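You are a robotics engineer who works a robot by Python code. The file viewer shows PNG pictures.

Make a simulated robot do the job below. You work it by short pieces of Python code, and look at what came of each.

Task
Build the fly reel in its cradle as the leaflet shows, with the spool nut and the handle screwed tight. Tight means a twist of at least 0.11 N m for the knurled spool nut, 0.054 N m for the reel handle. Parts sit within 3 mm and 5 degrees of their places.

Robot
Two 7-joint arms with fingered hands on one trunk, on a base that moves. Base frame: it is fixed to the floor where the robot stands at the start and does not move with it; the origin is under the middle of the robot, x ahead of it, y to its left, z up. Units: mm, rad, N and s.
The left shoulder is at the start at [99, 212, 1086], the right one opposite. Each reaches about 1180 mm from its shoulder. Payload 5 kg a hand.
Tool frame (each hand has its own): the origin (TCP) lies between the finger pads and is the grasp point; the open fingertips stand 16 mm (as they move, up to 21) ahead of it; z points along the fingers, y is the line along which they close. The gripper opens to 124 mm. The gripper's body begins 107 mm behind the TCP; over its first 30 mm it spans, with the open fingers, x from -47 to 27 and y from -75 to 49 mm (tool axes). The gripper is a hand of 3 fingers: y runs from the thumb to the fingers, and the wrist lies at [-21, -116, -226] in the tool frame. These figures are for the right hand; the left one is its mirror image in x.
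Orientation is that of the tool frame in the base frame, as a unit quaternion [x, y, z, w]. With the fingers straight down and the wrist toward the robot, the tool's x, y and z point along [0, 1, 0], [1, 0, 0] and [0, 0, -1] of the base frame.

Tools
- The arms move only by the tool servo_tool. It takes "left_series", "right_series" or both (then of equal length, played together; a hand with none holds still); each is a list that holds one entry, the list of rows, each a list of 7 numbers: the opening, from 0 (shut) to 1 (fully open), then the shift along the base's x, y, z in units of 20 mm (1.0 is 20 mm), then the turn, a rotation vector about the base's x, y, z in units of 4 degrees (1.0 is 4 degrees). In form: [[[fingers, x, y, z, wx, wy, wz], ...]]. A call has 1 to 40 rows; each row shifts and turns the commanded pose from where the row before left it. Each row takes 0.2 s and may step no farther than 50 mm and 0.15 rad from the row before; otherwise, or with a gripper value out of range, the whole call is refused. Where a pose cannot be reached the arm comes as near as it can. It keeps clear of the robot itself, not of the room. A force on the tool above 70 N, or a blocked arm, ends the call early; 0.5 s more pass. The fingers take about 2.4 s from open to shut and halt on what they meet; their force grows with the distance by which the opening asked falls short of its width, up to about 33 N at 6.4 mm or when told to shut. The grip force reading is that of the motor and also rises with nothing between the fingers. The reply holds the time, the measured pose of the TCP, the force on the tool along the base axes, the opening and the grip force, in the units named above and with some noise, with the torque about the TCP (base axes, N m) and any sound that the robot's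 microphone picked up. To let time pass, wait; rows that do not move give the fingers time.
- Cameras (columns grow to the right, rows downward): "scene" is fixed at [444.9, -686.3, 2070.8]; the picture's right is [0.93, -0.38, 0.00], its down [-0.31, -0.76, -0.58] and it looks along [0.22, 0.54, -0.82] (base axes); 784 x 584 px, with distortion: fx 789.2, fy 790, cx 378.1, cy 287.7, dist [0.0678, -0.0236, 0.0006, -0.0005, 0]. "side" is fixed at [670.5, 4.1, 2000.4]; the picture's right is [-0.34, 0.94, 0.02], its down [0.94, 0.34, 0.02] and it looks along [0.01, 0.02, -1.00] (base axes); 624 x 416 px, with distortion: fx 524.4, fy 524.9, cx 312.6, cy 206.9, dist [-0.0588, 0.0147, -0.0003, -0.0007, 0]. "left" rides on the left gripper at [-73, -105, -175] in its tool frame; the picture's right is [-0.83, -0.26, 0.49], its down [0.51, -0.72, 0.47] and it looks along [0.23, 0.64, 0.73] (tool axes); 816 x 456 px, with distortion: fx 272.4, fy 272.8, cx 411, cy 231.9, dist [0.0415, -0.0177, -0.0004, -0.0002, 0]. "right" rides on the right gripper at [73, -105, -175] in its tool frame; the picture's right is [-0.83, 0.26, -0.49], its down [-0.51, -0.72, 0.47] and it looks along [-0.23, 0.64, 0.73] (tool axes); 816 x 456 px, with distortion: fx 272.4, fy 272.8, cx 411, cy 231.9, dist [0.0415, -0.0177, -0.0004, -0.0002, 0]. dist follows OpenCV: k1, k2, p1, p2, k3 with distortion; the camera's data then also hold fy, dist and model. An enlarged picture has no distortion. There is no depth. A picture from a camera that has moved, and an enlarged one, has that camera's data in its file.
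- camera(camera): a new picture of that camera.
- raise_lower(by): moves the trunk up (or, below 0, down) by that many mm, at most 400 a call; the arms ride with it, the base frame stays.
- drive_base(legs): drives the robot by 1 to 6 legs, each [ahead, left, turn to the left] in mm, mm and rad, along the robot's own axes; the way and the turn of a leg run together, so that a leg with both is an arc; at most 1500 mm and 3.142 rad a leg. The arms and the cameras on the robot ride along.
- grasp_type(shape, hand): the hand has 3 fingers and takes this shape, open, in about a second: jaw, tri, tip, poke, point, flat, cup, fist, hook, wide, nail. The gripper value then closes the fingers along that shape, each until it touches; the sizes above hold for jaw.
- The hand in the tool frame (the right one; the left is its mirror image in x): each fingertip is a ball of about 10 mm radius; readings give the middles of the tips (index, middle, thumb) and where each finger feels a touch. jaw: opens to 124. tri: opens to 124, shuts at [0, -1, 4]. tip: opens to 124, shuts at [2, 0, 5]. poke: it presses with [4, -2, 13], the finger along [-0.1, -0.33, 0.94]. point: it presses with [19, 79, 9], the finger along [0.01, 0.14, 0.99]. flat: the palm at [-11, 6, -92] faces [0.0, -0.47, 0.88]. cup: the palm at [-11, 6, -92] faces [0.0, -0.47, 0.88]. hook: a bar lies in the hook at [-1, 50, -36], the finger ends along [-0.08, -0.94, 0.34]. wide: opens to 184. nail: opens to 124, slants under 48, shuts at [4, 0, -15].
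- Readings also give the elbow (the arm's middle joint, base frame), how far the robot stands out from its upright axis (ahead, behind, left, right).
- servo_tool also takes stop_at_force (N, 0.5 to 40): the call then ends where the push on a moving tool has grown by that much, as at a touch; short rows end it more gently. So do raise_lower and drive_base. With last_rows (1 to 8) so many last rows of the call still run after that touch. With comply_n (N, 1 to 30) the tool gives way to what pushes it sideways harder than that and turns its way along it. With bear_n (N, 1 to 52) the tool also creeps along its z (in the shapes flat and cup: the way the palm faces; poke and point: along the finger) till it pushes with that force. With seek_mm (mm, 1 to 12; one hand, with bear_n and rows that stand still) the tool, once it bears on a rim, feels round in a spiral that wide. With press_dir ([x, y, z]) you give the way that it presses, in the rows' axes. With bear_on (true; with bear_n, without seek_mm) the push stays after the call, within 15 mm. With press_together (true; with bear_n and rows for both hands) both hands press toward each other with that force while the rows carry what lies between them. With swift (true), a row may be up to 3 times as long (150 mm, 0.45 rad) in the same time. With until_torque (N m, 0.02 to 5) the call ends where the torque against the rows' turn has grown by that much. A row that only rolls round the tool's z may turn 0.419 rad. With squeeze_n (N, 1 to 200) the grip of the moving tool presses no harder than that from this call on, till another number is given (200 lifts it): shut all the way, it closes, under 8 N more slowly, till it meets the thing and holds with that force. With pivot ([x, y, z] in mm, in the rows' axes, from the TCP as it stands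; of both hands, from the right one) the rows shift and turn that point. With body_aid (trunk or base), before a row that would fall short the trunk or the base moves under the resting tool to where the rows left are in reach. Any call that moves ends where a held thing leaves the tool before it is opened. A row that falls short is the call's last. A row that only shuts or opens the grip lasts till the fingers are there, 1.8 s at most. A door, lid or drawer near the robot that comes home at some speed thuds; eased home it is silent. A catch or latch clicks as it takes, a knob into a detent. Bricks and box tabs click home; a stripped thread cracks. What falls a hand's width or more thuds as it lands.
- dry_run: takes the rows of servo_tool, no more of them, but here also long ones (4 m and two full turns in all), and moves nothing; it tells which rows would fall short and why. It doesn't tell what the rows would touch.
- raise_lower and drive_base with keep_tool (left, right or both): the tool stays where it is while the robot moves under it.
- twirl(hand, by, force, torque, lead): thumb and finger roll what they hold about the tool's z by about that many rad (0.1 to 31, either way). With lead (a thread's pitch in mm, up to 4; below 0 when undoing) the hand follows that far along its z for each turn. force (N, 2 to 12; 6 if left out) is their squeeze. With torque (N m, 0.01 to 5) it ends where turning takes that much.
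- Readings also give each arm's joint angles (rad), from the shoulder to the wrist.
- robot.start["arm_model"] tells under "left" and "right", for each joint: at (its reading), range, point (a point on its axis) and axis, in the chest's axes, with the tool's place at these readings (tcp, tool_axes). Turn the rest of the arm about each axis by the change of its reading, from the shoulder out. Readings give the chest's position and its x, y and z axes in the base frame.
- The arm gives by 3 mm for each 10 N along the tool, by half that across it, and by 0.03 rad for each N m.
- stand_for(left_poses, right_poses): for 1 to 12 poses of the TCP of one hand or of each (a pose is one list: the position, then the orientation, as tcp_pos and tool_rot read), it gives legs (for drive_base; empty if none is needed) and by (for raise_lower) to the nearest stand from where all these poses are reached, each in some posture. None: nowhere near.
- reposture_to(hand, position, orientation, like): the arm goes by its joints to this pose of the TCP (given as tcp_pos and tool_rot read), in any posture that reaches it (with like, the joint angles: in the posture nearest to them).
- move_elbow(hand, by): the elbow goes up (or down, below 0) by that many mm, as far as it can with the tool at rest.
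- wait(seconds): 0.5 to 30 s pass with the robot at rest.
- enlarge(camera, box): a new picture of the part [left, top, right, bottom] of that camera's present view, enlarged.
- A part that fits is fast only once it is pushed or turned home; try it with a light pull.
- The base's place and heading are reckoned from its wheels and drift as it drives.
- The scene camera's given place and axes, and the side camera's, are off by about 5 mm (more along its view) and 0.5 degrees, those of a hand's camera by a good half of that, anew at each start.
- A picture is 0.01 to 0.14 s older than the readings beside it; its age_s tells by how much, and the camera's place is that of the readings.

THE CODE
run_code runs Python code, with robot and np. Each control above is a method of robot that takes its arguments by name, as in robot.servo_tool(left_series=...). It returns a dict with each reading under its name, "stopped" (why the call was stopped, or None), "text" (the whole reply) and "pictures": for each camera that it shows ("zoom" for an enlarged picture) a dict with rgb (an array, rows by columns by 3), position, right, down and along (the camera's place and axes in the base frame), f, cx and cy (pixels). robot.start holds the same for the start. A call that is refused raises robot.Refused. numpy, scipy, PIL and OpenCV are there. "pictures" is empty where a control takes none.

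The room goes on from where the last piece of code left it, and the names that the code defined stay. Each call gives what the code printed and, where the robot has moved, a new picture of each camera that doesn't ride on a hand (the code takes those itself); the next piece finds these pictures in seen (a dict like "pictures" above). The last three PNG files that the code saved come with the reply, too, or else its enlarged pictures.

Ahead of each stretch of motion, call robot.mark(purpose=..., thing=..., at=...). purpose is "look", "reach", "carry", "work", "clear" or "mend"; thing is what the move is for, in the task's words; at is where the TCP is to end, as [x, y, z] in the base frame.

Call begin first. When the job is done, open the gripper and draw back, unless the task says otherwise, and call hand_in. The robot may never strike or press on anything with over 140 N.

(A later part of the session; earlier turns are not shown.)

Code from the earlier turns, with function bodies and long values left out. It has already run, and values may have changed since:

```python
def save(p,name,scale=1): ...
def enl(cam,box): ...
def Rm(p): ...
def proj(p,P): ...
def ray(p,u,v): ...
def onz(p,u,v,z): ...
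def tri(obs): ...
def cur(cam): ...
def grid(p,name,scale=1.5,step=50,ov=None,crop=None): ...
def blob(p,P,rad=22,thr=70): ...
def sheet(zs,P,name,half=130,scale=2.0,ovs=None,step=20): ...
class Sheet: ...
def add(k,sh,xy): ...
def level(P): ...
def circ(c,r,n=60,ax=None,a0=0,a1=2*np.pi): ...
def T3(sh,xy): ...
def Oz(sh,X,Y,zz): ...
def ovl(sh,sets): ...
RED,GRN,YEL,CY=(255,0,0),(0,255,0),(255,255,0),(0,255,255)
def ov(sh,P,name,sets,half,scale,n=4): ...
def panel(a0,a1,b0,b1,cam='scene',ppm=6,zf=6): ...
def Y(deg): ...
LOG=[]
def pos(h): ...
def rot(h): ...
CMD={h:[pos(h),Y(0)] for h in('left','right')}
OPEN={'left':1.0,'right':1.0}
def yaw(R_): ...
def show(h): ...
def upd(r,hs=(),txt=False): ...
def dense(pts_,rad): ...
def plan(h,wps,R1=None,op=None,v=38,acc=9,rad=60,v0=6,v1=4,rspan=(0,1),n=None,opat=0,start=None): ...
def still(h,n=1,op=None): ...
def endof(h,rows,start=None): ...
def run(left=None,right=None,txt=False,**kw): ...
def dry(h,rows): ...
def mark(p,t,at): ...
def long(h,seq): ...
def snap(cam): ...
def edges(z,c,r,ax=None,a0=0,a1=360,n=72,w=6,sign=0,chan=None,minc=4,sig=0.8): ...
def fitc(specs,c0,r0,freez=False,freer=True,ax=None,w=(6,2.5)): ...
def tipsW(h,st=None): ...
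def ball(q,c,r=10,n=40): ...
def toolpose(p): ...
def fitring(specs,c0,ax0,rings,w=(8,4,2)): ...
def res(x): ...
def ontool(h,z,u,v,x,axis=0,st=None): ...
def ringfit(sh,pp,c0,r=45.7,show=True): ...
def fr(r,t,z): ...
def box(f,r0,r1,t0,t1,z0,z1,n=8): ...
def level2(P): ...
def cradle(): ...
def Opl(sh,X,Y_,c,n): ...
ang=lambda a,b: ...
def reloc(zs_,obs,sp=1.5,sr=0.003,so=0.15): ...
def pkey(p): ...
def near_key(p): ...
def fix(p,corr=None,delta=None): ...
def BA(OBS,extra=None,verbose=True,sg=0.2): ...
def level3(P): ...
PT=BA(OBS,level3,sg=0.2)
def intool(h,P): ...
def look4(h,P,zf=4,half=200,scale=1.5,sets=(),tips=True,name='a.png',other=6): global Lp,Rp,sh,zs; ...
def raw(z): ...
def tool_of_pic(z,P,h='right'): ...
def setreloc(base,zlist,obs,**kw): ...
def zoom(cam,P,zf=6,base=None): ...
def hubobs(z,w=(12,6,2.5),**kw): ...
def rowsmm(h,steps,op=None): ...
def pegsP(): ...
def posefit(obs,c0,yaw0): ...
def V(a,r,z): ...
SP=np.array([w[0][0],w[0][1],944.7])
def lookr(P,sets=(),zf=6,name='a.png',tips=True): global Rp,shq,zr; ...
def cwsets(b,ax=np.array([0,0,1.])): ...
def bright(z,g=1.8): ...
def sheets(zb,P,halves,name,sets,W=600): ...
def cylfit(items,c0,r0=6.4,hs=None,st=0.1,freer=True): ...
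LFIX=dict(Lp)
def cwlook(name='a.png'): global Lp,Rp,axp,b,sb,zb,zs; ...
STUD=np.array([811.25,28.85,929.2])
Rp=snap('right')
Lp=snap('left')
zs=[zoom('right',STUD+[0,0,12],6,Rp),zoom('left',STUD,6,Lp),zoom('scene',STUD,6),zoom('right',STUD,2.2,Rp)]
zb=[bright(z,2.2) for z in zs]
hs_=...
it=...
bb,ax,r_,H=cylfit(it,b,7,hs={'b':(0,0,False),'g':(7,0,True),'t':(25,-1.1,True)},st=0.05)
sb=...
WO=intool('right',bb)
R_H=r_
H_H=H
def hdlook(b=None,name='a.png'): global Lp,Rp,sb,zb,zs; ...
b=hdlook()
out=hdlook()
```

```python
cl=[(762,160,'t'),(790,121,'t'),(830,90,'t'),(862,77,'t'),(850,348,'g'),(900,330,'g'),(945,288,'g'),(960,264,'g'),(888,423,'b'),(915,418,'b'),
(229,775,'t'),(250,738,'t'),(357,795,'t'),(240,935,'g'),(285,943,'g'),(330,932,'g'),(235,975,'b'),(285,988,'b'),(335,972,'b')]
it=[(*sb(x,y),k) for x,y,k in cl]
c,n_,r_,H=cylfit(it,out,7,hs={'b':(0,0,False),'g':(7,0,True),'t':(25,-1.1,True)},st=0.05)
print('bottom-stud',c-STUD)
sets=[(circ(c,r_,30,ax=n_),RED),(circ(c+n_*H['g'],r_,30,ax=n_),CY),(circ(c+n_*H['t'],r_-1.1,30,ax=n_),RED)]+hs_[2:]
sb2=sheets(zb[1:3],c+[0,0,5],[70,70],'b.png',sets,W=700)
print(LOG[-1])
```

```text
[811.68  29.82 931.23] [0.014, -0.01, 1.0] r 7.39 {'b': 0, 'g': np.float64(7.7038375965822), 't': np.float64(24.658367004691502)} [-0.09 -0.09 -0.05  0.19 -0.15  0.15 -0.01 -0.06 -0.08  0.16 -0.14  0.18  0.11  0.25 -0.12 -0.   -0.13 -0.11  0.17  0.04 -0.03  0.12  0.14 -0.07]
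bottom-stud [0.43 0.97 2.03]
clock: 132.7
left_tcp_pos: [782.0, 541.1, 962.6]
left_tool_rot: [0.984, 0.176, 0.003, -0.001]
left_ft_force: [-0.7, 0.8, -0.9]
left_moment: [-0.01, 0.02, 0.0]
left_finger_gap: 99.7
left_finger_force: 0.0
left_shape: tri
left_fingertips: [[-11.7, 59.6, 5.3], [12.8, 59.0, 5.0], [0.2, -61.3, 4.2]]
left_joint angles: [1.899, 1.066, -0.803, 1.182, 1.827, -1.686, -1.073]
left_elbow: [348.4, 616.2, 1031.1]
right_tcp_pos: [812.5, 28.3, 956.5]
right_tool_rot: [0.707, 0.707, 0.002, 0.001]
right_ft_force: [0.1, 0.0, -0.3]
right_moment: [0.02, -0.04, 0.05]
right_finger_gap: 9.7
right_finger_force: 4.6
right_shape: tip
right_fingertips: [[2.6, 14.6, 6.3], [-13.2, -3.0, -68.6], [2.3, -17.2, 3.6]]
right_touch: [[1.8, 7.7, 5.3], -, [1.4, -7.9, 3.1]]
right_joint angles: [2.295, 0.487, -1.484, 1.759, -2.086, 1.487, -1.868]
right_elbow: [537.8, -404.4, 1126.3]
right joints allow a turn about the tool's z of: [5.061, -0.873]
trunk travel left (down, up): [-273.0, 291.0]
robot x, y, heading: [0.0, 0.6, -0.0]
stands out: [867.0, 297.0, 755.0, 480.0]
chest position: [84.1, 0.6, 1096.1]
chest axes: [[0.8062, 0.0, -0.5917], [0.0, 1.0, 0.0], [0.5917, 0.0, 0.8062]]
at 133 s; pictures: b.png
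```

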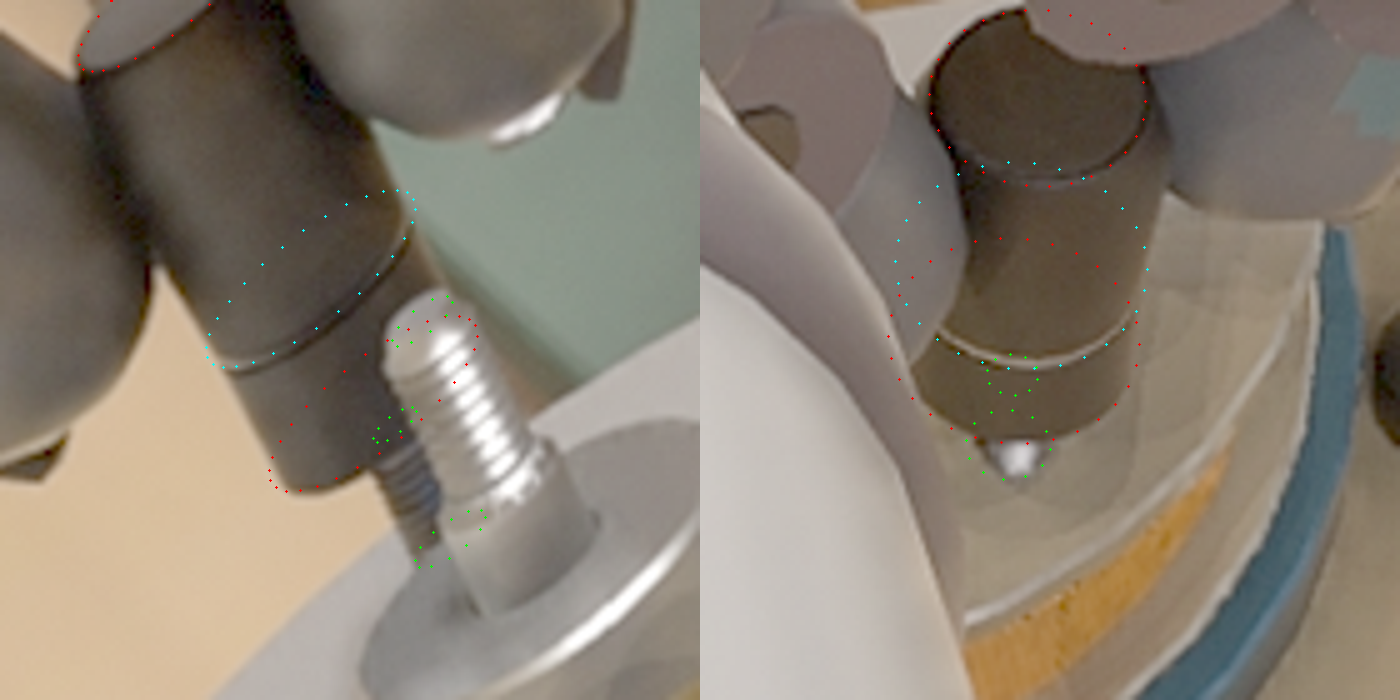

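```python
mark('carry','reel handle',pos('right')+[0,-0.8,-3.5])
r=run(right=rowsmm('right',[(0,-0.8,-1),(0,0,-0.8),(0,0,-0.8),(0,0,-0.7),(0,0,-0.7),(0,0,-0.6),(0,0,-0.6)]),stop_at_force=2.0,squeeze_n=5)
print(r['right_ft_force'],r['right_moment'],r['right_fingertips'],r['right_touch'])
out=hdlook()
```

```text
t 134.6 stopped: None {'right_touch': [[2.1, 7.5, 5.2], None, [1.0, -7.6, 3.3]], "right joints allow a turn about the tool's z of": [5.061, -0.873]}
right pos [812.1  26.3 948.7] cmd-meas [-0.15  2.25  0.6 ] yaw -0.00 zax [0.0042, 0.0014, -1.0] F [0.0, 0.4, -0.6] M [0.01, -0.01, -0.06] gap 11.4 gf 5.3
   tips [[3.3, 14.9, 4.9], [-13.2, -3.0, -68.6], [1.5, -16.8, 3.3]] q [2.288, 0.49, -1.487, 1.763, -2.094, 1.484, -1.864] elbow [536.4, -406.5, 1124.1]
[0.0, 0.4, -0.6] [0.01, -0.01, -0.06] [[3.3, 14.9, 4.9], [-13.2, -3.0, -68.6], [1.5, -16.8, 3.3]] [[2.1, 7.5, 5.2], None, [1.0, -7.6, 3.3]]
pred bottom - stud [ 0.29 -0.29 -4.24]
at 135 s; pictures: scene, side, a.png
```

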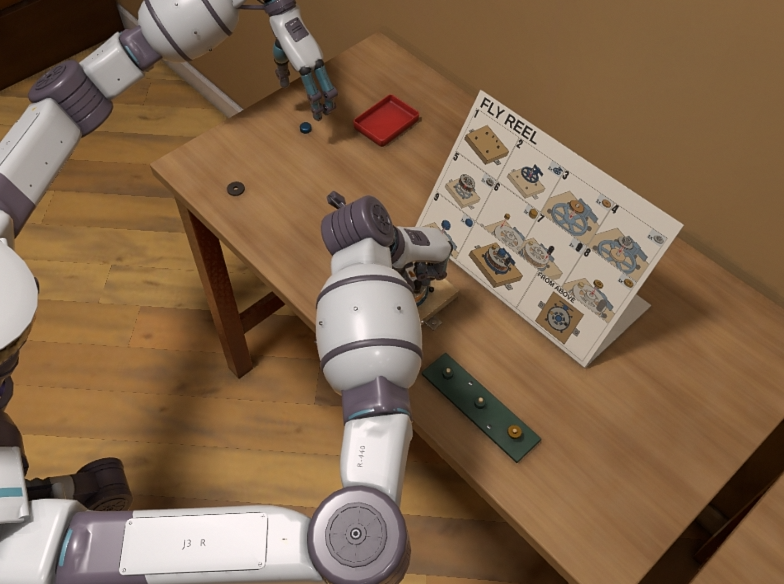

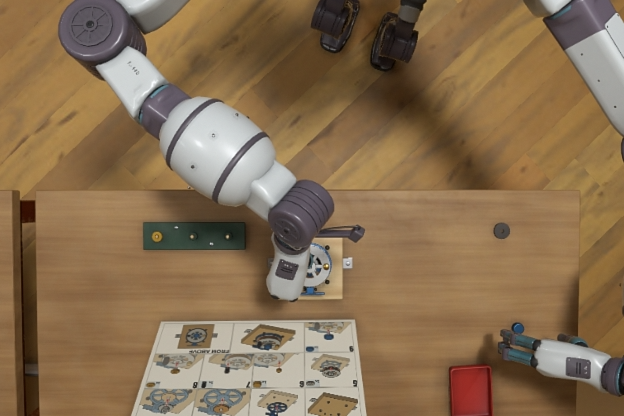

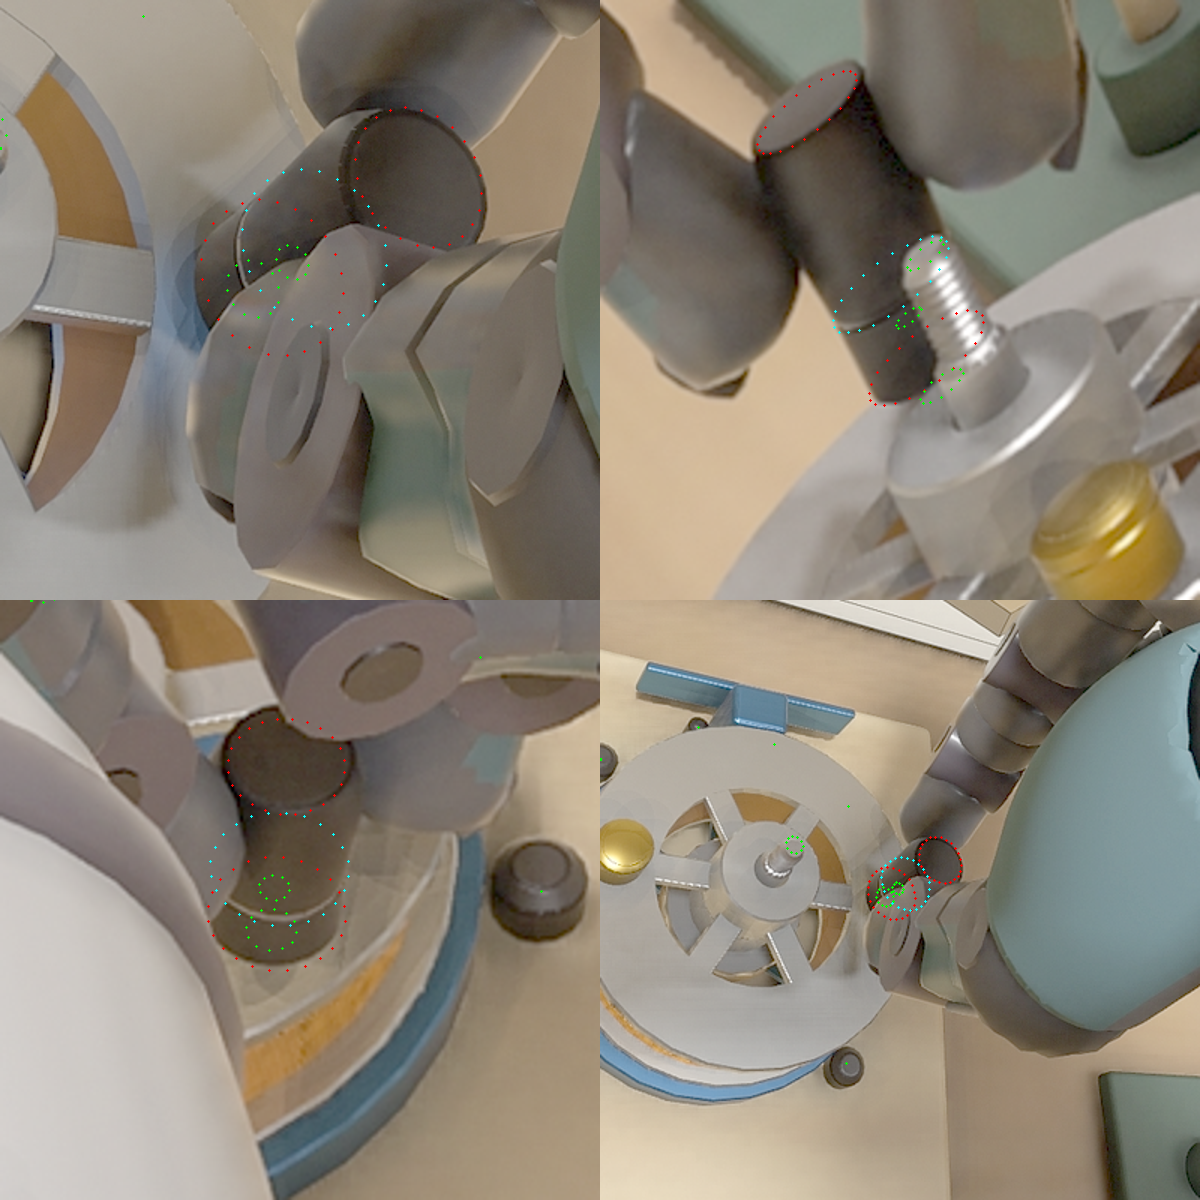

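```python
mark('carry','reel handle',pos('right')+[0,0,-2])
r=run(right=rowsmm('right',[(0,0,-0.6)]*7),stop_at_force=2.0,squeeze_n=5)
print(r['right_ft_force'],r['right_moment'],r['right_fingertips'],r['right_touch'])
out=hdlook()
```

```text
t 136.2 stopped: stopped in row 6 (right hand): the force on the tool changed by as much as was asked; the commanded pose now lies on the row's line, as far along as the tool got {'right_touch': [[1.7, 7.3, 5.3], None, [0.6, -8.0, 2.7]], "right joints allow a turn about the tool's z of": [5.061, -0.873], 'stopped in row 6 (right hand)': "the force on the tool changed by as much as was asked; the commanded pose now lies on the row's line, as far along as the tool got"}
right pos [813.   25.7 947.9] cmd-meas [0. 0. 0.] yaw -0.00 zax [0.0042, 0.0014, -1.0] F [0.4, 0.8, 0.6] M [0.04, 0.0, 0.02] gap 11.7 gf 4.5
   tips [[3.3, 14.9, 4.9], [-13.2, -3.0, -68.6], [-0.8, -16.5, 3.1]] q [2.288, 0.489, -1.489, 1.763, -2.094, 1.482, -1.864] elbow [536.4, -406.5, 1124.1]
[0.4, 0.8, 0.6] [0.04, 0.0, 0.02] [[3.3, 14.9, 4.9], [-13.2, -3.0, -68.6], [-0.8, -16.5, 3.1]] [[1.7, 7.3, 5.3], None, [0.6, -8.0, 2.7]]
pred bottom - stud [ 1.19 -0.89 -5.04]
at 136 s; pictures: scene, side, a.png
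```

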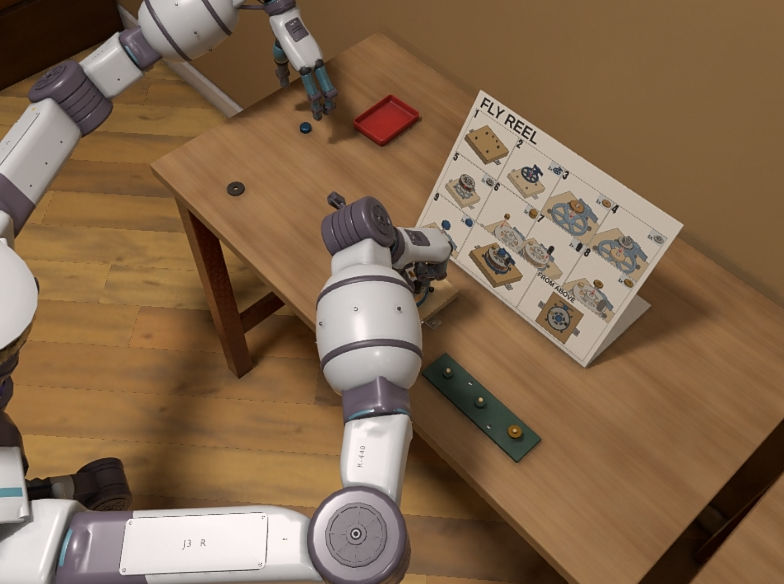

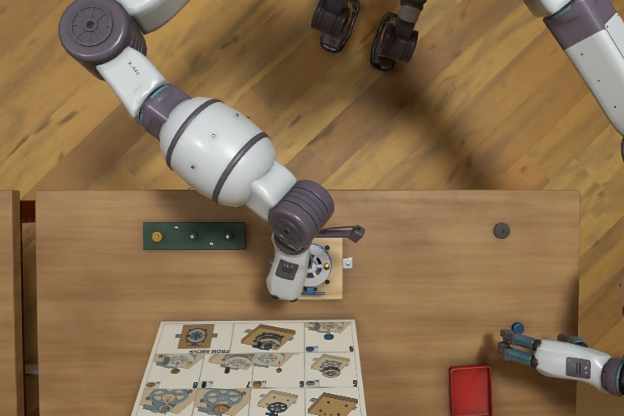

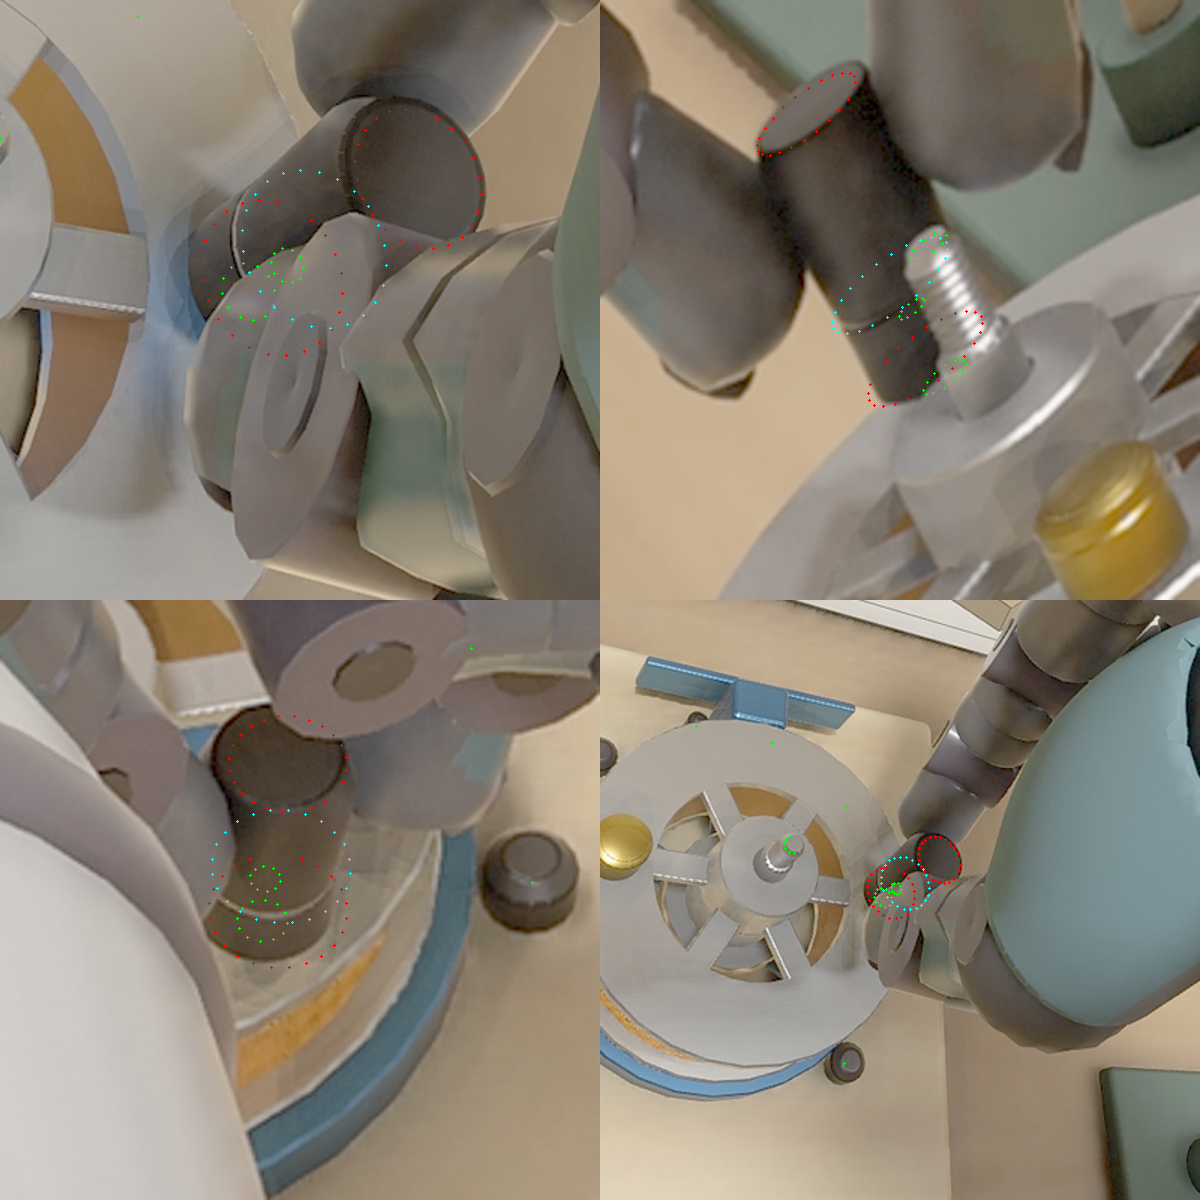

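```python
mark('work','reel handle',pos('right')+[0,0,-2.7])
r=robot.twirl(hand='right',by=31,force=8,torque=0.08,lead=0.8)
upd(r,['right'],txt=True)
out=hdlook(b=STUD+[0,0,-7.2])
```

```text
t 221.2 stopped: the twist at the wrist rose to the torque asked for {'fingers rolled': 15.795, 'strokes': 20}
clock: 221.2
left_tcp_pos: [782.0, 540.8, 962.9]
left_tool_rot: [0.984, 0.176, 0.003, -0.001]
left_ft_force: [0.0, 0.4, 0.6]
left_moment: [0.01, -0.01, 0.01]
left_finger_gap: 99.7
left_finger_force: 0.1
left_shape: tri
left_fingertips: [[-11.7, 59.6, 5.3], [12.8, 59.0, 5.0], [0.2, -61.3, 4.2]]
left_joint angles: [1.899, 1.066, -0.803, 1.182, 1.827, -1.686, -1.073]
left_elbow: [348.4, 616.2, 1031.1]
right_tcp_pos: [812.9, 27.9, 951.0]
right_tool_rot: [0.574, 0.819, -0.001, 0.003]
right_ft_force: [-0.1, -0.1, 0.6]
right_moment: [0.02, 0.02, -0.01]
right_finger_gap: 31.3
right_finger_force: 0.1
right_shape: tip
right_fingertips: [[1.8, 27.1, 4.4], [-12.6, -6.0, -57.3], [-0.1, -27.2, 4.8]]
right_joint angles: [2.248, 0.543, -1.435, 1.758, -2.007, 1.306, -2.238]
right_elbow: [526.8, -430.8, 1108.2]
trunk travel left (down, up): [-273.0, 291.0]
robot x, y, heading: [0.0, 0.6, -0.0]
stands out: [870.0, 298.0, 755.0, 509.0]
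chest position: [84.0, 0.3, 1096.1]
chest axes: [[0.8062, 0.0001, -0.5916], [0.0, 1.0, 0.0003], [0.5916, -0.0003, 0.8062]]
fingers rolled: 15.795
strokes: 20
stopped: the twist at the wrist rose to the torque asked for
right pos [812.9  27.9 951. ] cmd-meas [ 0.1 -2.2 -3.1] yaw 19.95 zax [0.0038, -0.0051, -1.0] F [-0.1, -0.1, 0.6] M [0.02, 0.02, -0.01] gap 31.3 gf 0.1
   tips [[1.8, 27.1, 4.4], [-12.6, -6.0, -57.3], [-0.1, -27.2, 4.8]] q [2.248, 0.543, -1.435, 1.758, -2.007, 1.306, -2.238] elbow [526.8, -430.8, 1108.2]
pred bottom - stud [ 0.   0.  -7.2]
at 221 s; pictures: scene, side, a.png
```

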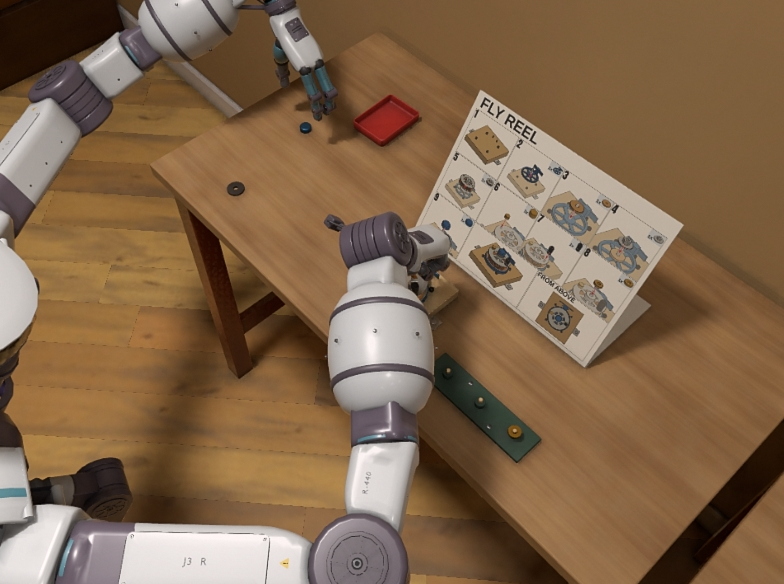

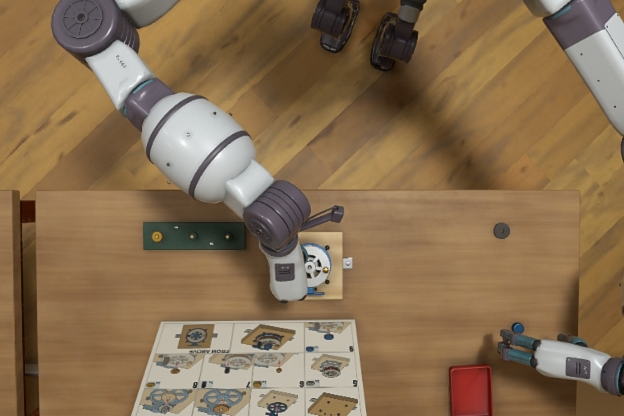

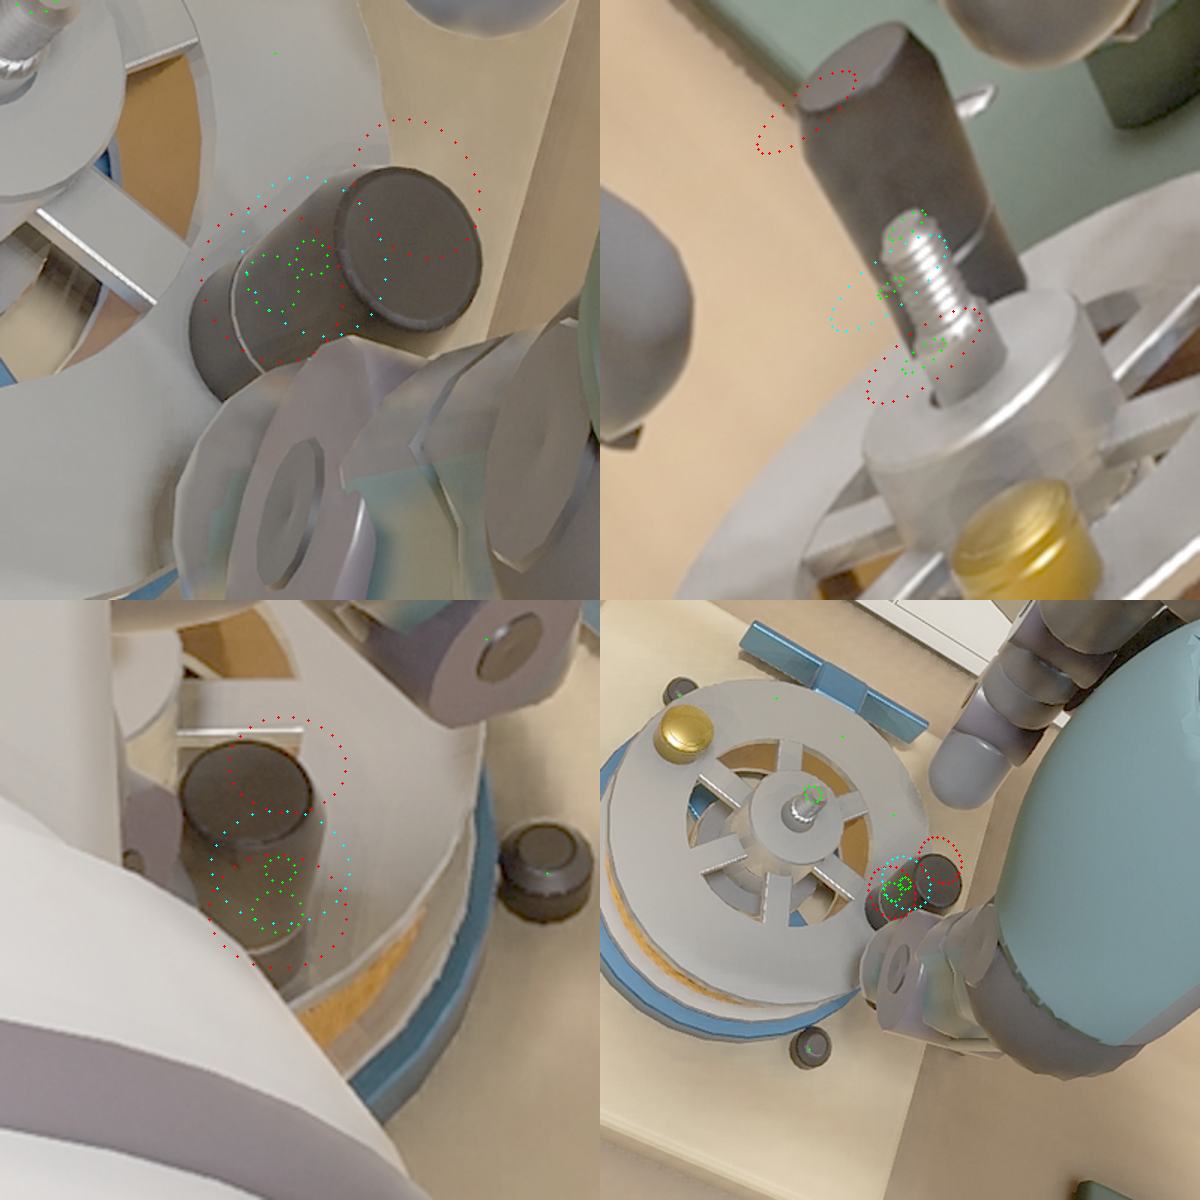

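```python
cl=[(344,240,'t'),(390,174,'t'),(440,182,'t'),(478,255,'t'),(440,320,'t'),(365,292,'t'),(232,290,'g'),(240,262,'g'),(240,345,'g'),(190,320,'b'),(200,285,'b'),(215,392,'b'),
(802,100,'t'),(830,60,'t'),(870,32,'t'),(902,25,'t'),(860,90,'t'),(820,110,'t'),(960,250,'g'),(985,222,'g'),
(183,790,'t'),(200,758,'t'),(250,742,'t'),(295,760,'t'),(311,795,'t'),(290,832,'t'),(245,846,'t'),(250,948,'g'),(280,940,'g'),(305,920,'g'),(285,985,'b'),(305,965,'b')]
it=[(*sb(x,y),k) for x,y,k in cl]
c,n_,r_,H=cylfit(it,np.array([806,27,922.]),7.3,hs={'b':(0,0,False),'g':(7.5,0,True),'t':(25,-1.1,True)},st=0.02)
print(c, np.degrees(np.arctan2(*(c-SP)[1::-1])), np.linalg.norm((c-SP)[:2]))
sets=[(circ(c,r_,30,ax=n_),RED),(circ(c+n_*H['g'],r_,30,ax=n_),CY),(circ(c+n_*H['t'],r_-1.1,30,ax=n_),RED)]
zs2=[zoom('right',c+[0,0,8],6,Rp),zoom('left',c+[0,0,8],6,Lp),zoom('scene',c+[0,0,8],6),zoom('right',SP-[0,0,20],3.2,Rp)]
zb2=[bright(z,2.2) for z in zs2]
sb2=sheets(zb2,c+[0,0,5],[200,90,90,330],'b.png',sets,W=700)
```

```text
[806.43  26.74 923.33] [-0.01, 0.002, 1.0] r 7.08 {'b': 0, 'g': np.float64(7.413721755374173), 't': np.float64(24.189891713317255)} [-0.59 -0.14  0.61  0.53  0.18 -0.49 -0.31 -0.29 -0.04 -0.09 -0.06 -0.   -0.59 -0.29 -0.09  0.59  0.24  0.02  0.58  0.66  0.42  0.34  0.2   0.13  0.06 -0.02
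  0.15 -0.4  -0.44 -0.34  0.08 -0.05 -0.07  0.01 -0.07 -0.02 -0.16]
[806.43  26.74 923.33] -79.23549963975293 34.95117378777566
at 221 s; pictures: b.png
```

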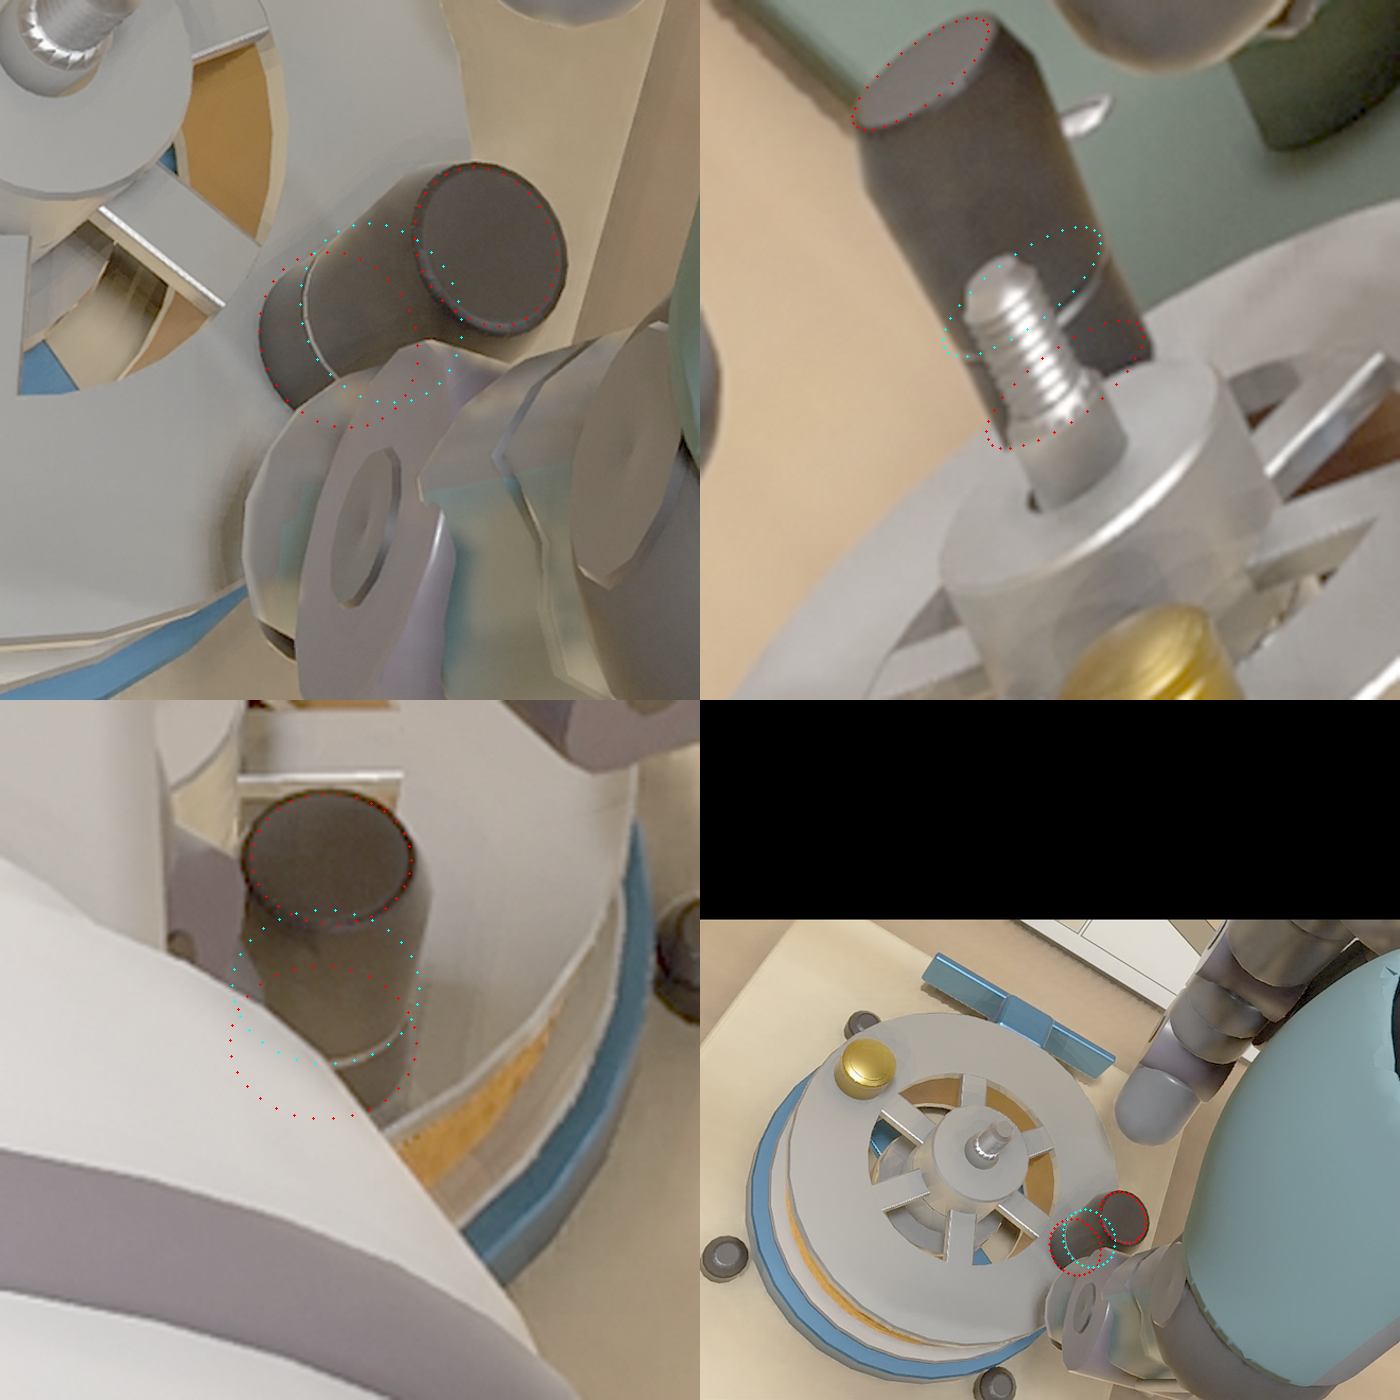

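```python
ms=[t for t in LOG if 'mean' in t]
print(len(ms))
for t in ms[-2:]:
    print([l for l in t.split('\n') if 'mean' in l or 'moment' in l or 'force' in l])
import re
M=np.array([eval(re.search(r'left_moment: (\[.*?\])',t).group(1)) for t in LOG[-25:]])
print(M.mean(0),M.std(0))
print(len(LOG))
for t in LOG[-25:]:
    print(re.search(r'clock: (\S+)',t).group(1), re.search(r'left_moment: (\[.*?\])',t).group(1), re.search(r'right_moment: (\[.*?\])',t).group(1), 'mean' in t)
```

```text
17
['left_ft_force: [0.1, -1.0, 0.2]', 'left_mean force: [0.0, 0.23, -0.02]', 'left_moment: [0.02, 0.0, 0.03]', 'left_finger_force: 0.0', 'right_ft_force: [0.0, -0.5, 10.1]', 'right_mean force: [0.88, -0.07, 9.28]', 'right_moment: [0.02, -0.02, 0.01]', 'right_finger_force: 11.8']
['left_ft_force: [-0.2, 0.0, 0.0]', 'left_mean force: [0.23, -0.06, 0.07]', 'left_moment: [0.0, 0.03, 0.03]', 'left_finger_force: 0.1', 'right_ft_force: [0.6, -0.2, 0.2]', 'right_mean force: [-0.09, 0.11, -0.12]', 'right_moment: [0.0, 0.03, 0.02]', 'right_finger_force: 4.8']
[ 0.01  0.01 -0.  ] [0.02 0.01 0.02]
65
86.7 [0.06, 0.01, -0.01] [0.02, 0.0, 0.01] False
90.1 [0.0, -0.01, 0.03] [0.01, 0.03, -0.05] False
93.6 [0.06, 0.0, 0.0] [0.0, -0.01, 0.01] False
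95.0 [-0.01, -0.01, 0.04] [0.03, 0.03, 0.02] True
99.3 [0.01, 0.0, -0.04] [-0.02, 0.0, -0.02] False
100.9 [0.0, -0.01, -0.04] [0.02, -0.04, 0.04] False
102.2 [-0.01, 0.02, 0.01] [0.0, 0.05, 0.01] True
104.8 [-0.02, -0.02, 0.0] [-0.03, -0.02, 0.01] True
106.0 [-0.01, 0.0, -0.04] [-0.01, 0.0, 0.02] False
107.0 [0.01, 0.0, -0.01] [-0.02, 0.0, -0.02] True
111.6 [0.0, 0.02, 0.01] [-0.04, -0.01, -0.02] False
112.5 [0.01, 0.0, 0.01] [0.0, -0.02, 0.01] False
114.5 [0.0, 0.03, -0.01] [0.02, 0.0, 0.03] False
117.3 [-0.02, 0.01, -0.01] [0.02, 0.0, 0.0] True
119.2 [0.02, 0.0, 0.03] [0.02, -0.02, 0.01] True
120.8 [0.0, 0.02, 0.0] [0.0, -0.01, 0.0] False
121.7 [0.02, -0.02, 0.02] [-0.04, -0.01, 0.02] False
124.5 [-0.01, 0.02, 0.04] [-0.03, 0.01, 0.0] False
126.2 [0.01, 0.03, -0.01] [-0.01, 0.0, -0.01] False
128.3 [0.0, 0.03, 0.03] [0.0, 0.03, 0.02] True
131.7 [0.0, 0.0, -0.04] [-0.02, -0.02, -0.01] False
132.7 [-0.01, 0.02, 0.0] [0.02, -0.04, 0.05] False
134.6 [0.02, 0.01, -0.03] [0.01, -0.01, -0.06] False
136.2 [0.01, 0.01, 0.01] [0.04, 0.0, 0.02] False
221.2 [0.01, -0.01, 0.01] [0.02, 0.02, -0.01] False
at 221 s; pictures: none, as the robot has not moved
```

```python
import time
t0=time.time()
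rr=[robot.camera(camera='side') for _ in range(4)]
print(time.time()-t0)
print(rr[0].keys())
for x in rr: print(x.get('clock'),x.get('right_moment'),x.get('right_ft_force'),x.get('right_tcp_pos'))
print(rr[0]['text'][:600])
```

```text
1.2386765480041504
dict_keys(['stopped', 'text', 'taken', 'pictures'])
None None None None
None None None None
None None None None
None None None None
taken
at 221 s; pictures: none, as the robot has not moved
```

```python
CMD['right']=[pos('right'),rot('right')]; OPEN['right']=0.21
HC=np.array([806.3,26.75,947.5])
print('handle top in tool',intool('right',HC))
tgt=HC-rot('right').apply([1.6,-0.5,-1.5])
d=tgt-pos('right'); print(tgt,d)
mark('reach','reel handle',tgt)
rows=rowsmm('right',[d*0.35,d*0.4,d*0.25])+still('right',1)+still('right',3,0.0)
r=run(right=rows,squeeze_n=8)
print(r['right_mean force'],r['right_touch'])
out=hdlook(b=HC-[0,0,24.7])
```

```text
handle top in tool [ 1.19 -6.6   3.48]
[807.32  25.41 946.01] [-5.58 -2.49 -4.99]
t 223.7 stopped: None {'left_mean force': [0.12, 0.02, -0.19], 'right_mean force': [0.29, 0.15, 0.06], 'right_touch': [[0.4, 8.4, 4.6], None, [1.1, -7.7, 2.7]], "right joints allow a turn about the tool's z of": [5.411, -0.524]}
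right pos [807.8  25.  946. ] cmd-meas [-0.48  0.41  0.01] yaw 19.79 zax [0.0044, -0.0007, -1.0] F [0.2, 0.3, -0.7] M [0.0, -0.03, 0.02] gap 13.3 gf 7.9
   tips [[2.9, 14.7, 5.2], [-12.5, -4.7, -65.5], [-0.4, -15.5, 3.3]] q [2.243, 0.553, -1.436, 1.775, -2.014, 1.306, -2.225] elbow [526.0, -433.3, 1104.1]
[0.29, 0.15, 0.06] [[0.4, 8.4, 4.6], None, [1.1, -7.7, 2.7]]
pred bottom - stud [-4.95 -2.1  -6.4 ]
at 224 s; pictures: scene, side, a.png
```

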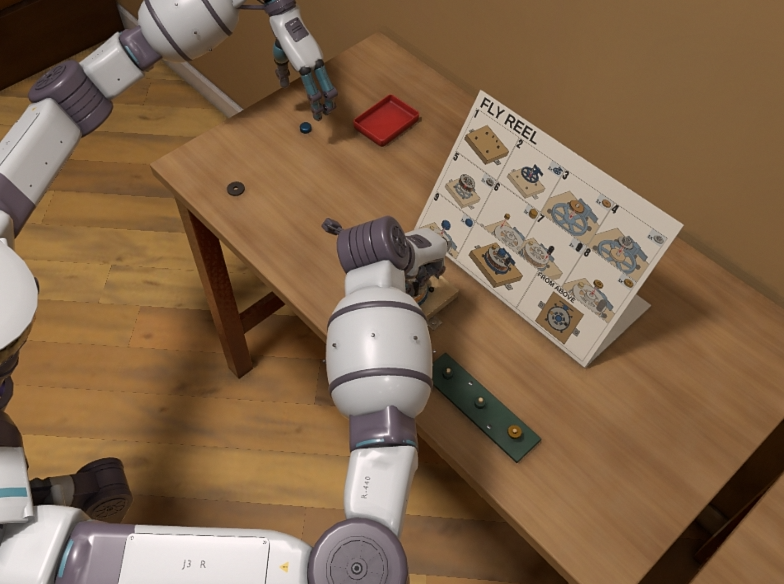

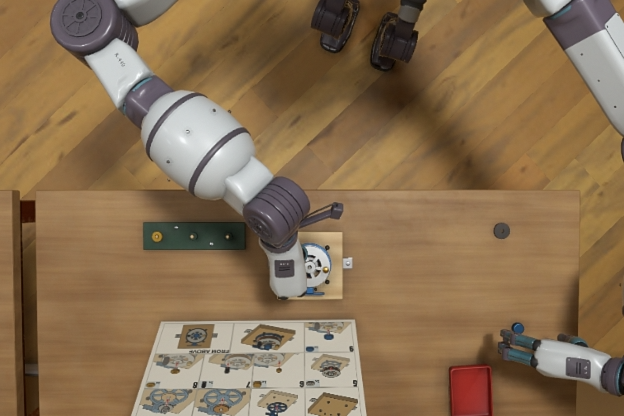

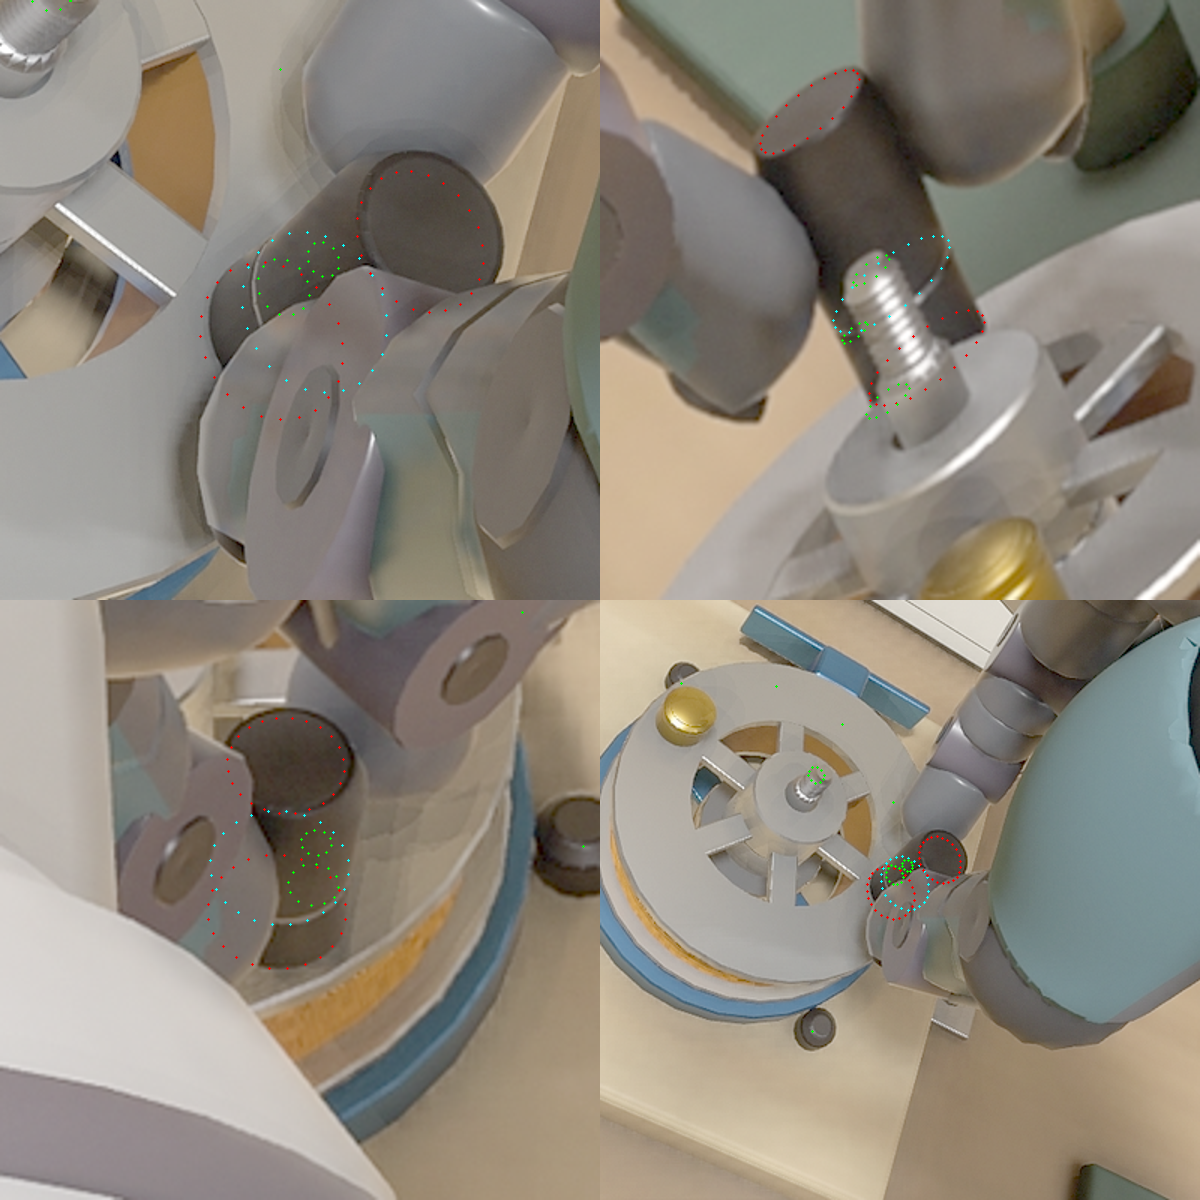

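```python
def arcpt(a,R=34.6): return np.array([SP[0]+R*np.cos(np.radians(a)),SP[1]+R*np.sin(np.radians(a)),0])
A=np.linspace(-79,-69.3,6); st=[arcpt(A[i+1])-arcpt(A[i]) for i in range(5)]
mark('work','reel handle',pos('right')+sum(st))
r=run(right=rowsmm('right',st)+still('right',5),squeeze_n=8)
print(r['right_mean force'],r['right_touch'])
out=hdlook(b=np.r_[arcpt(-70)[:2],922.8])
```

```text
t 225.8 stopped: None {'left_mean force': [0.0, 0.02, -0.07], 'right_mean force': [-0.95, -0.16, 0.75], 'right_touch': [[0.6, 7.7, 4.3], None, [-0.8, -7.5, 3.1]], "right joints allow a turn about the tool's z of": [5.585, -0.524]}
right pos [811.3  26.6 946.5] cmd-meas [ 1.65  0.41 -0.49] yaw 19.79 zax [0.0044, -0.0007, -1.0] F [-2.1, 0.6, 0.1] M [0.04, 0.06, 0.05] gap 13.0 gf 7.7
   tips [[2.9, 14.7, 5.2], [-13.2, -1.8, -70.4], [-0.7, -16.2, 3.1]] q [2.241, 0.546, -1.436, 1.761, -2.012, 1.302, -2.234] elbow [525.7, -429.3, 1104.4]
[-0.95, -0.16, 0.75] [[0.6, 7.7, 4.3], None, [-0.8, -7.5, 3.1]]
pred bottom - stud [ 0.49 -0.29 -6.4 ]
at 226 s; pictures: scene, side, a.png
```

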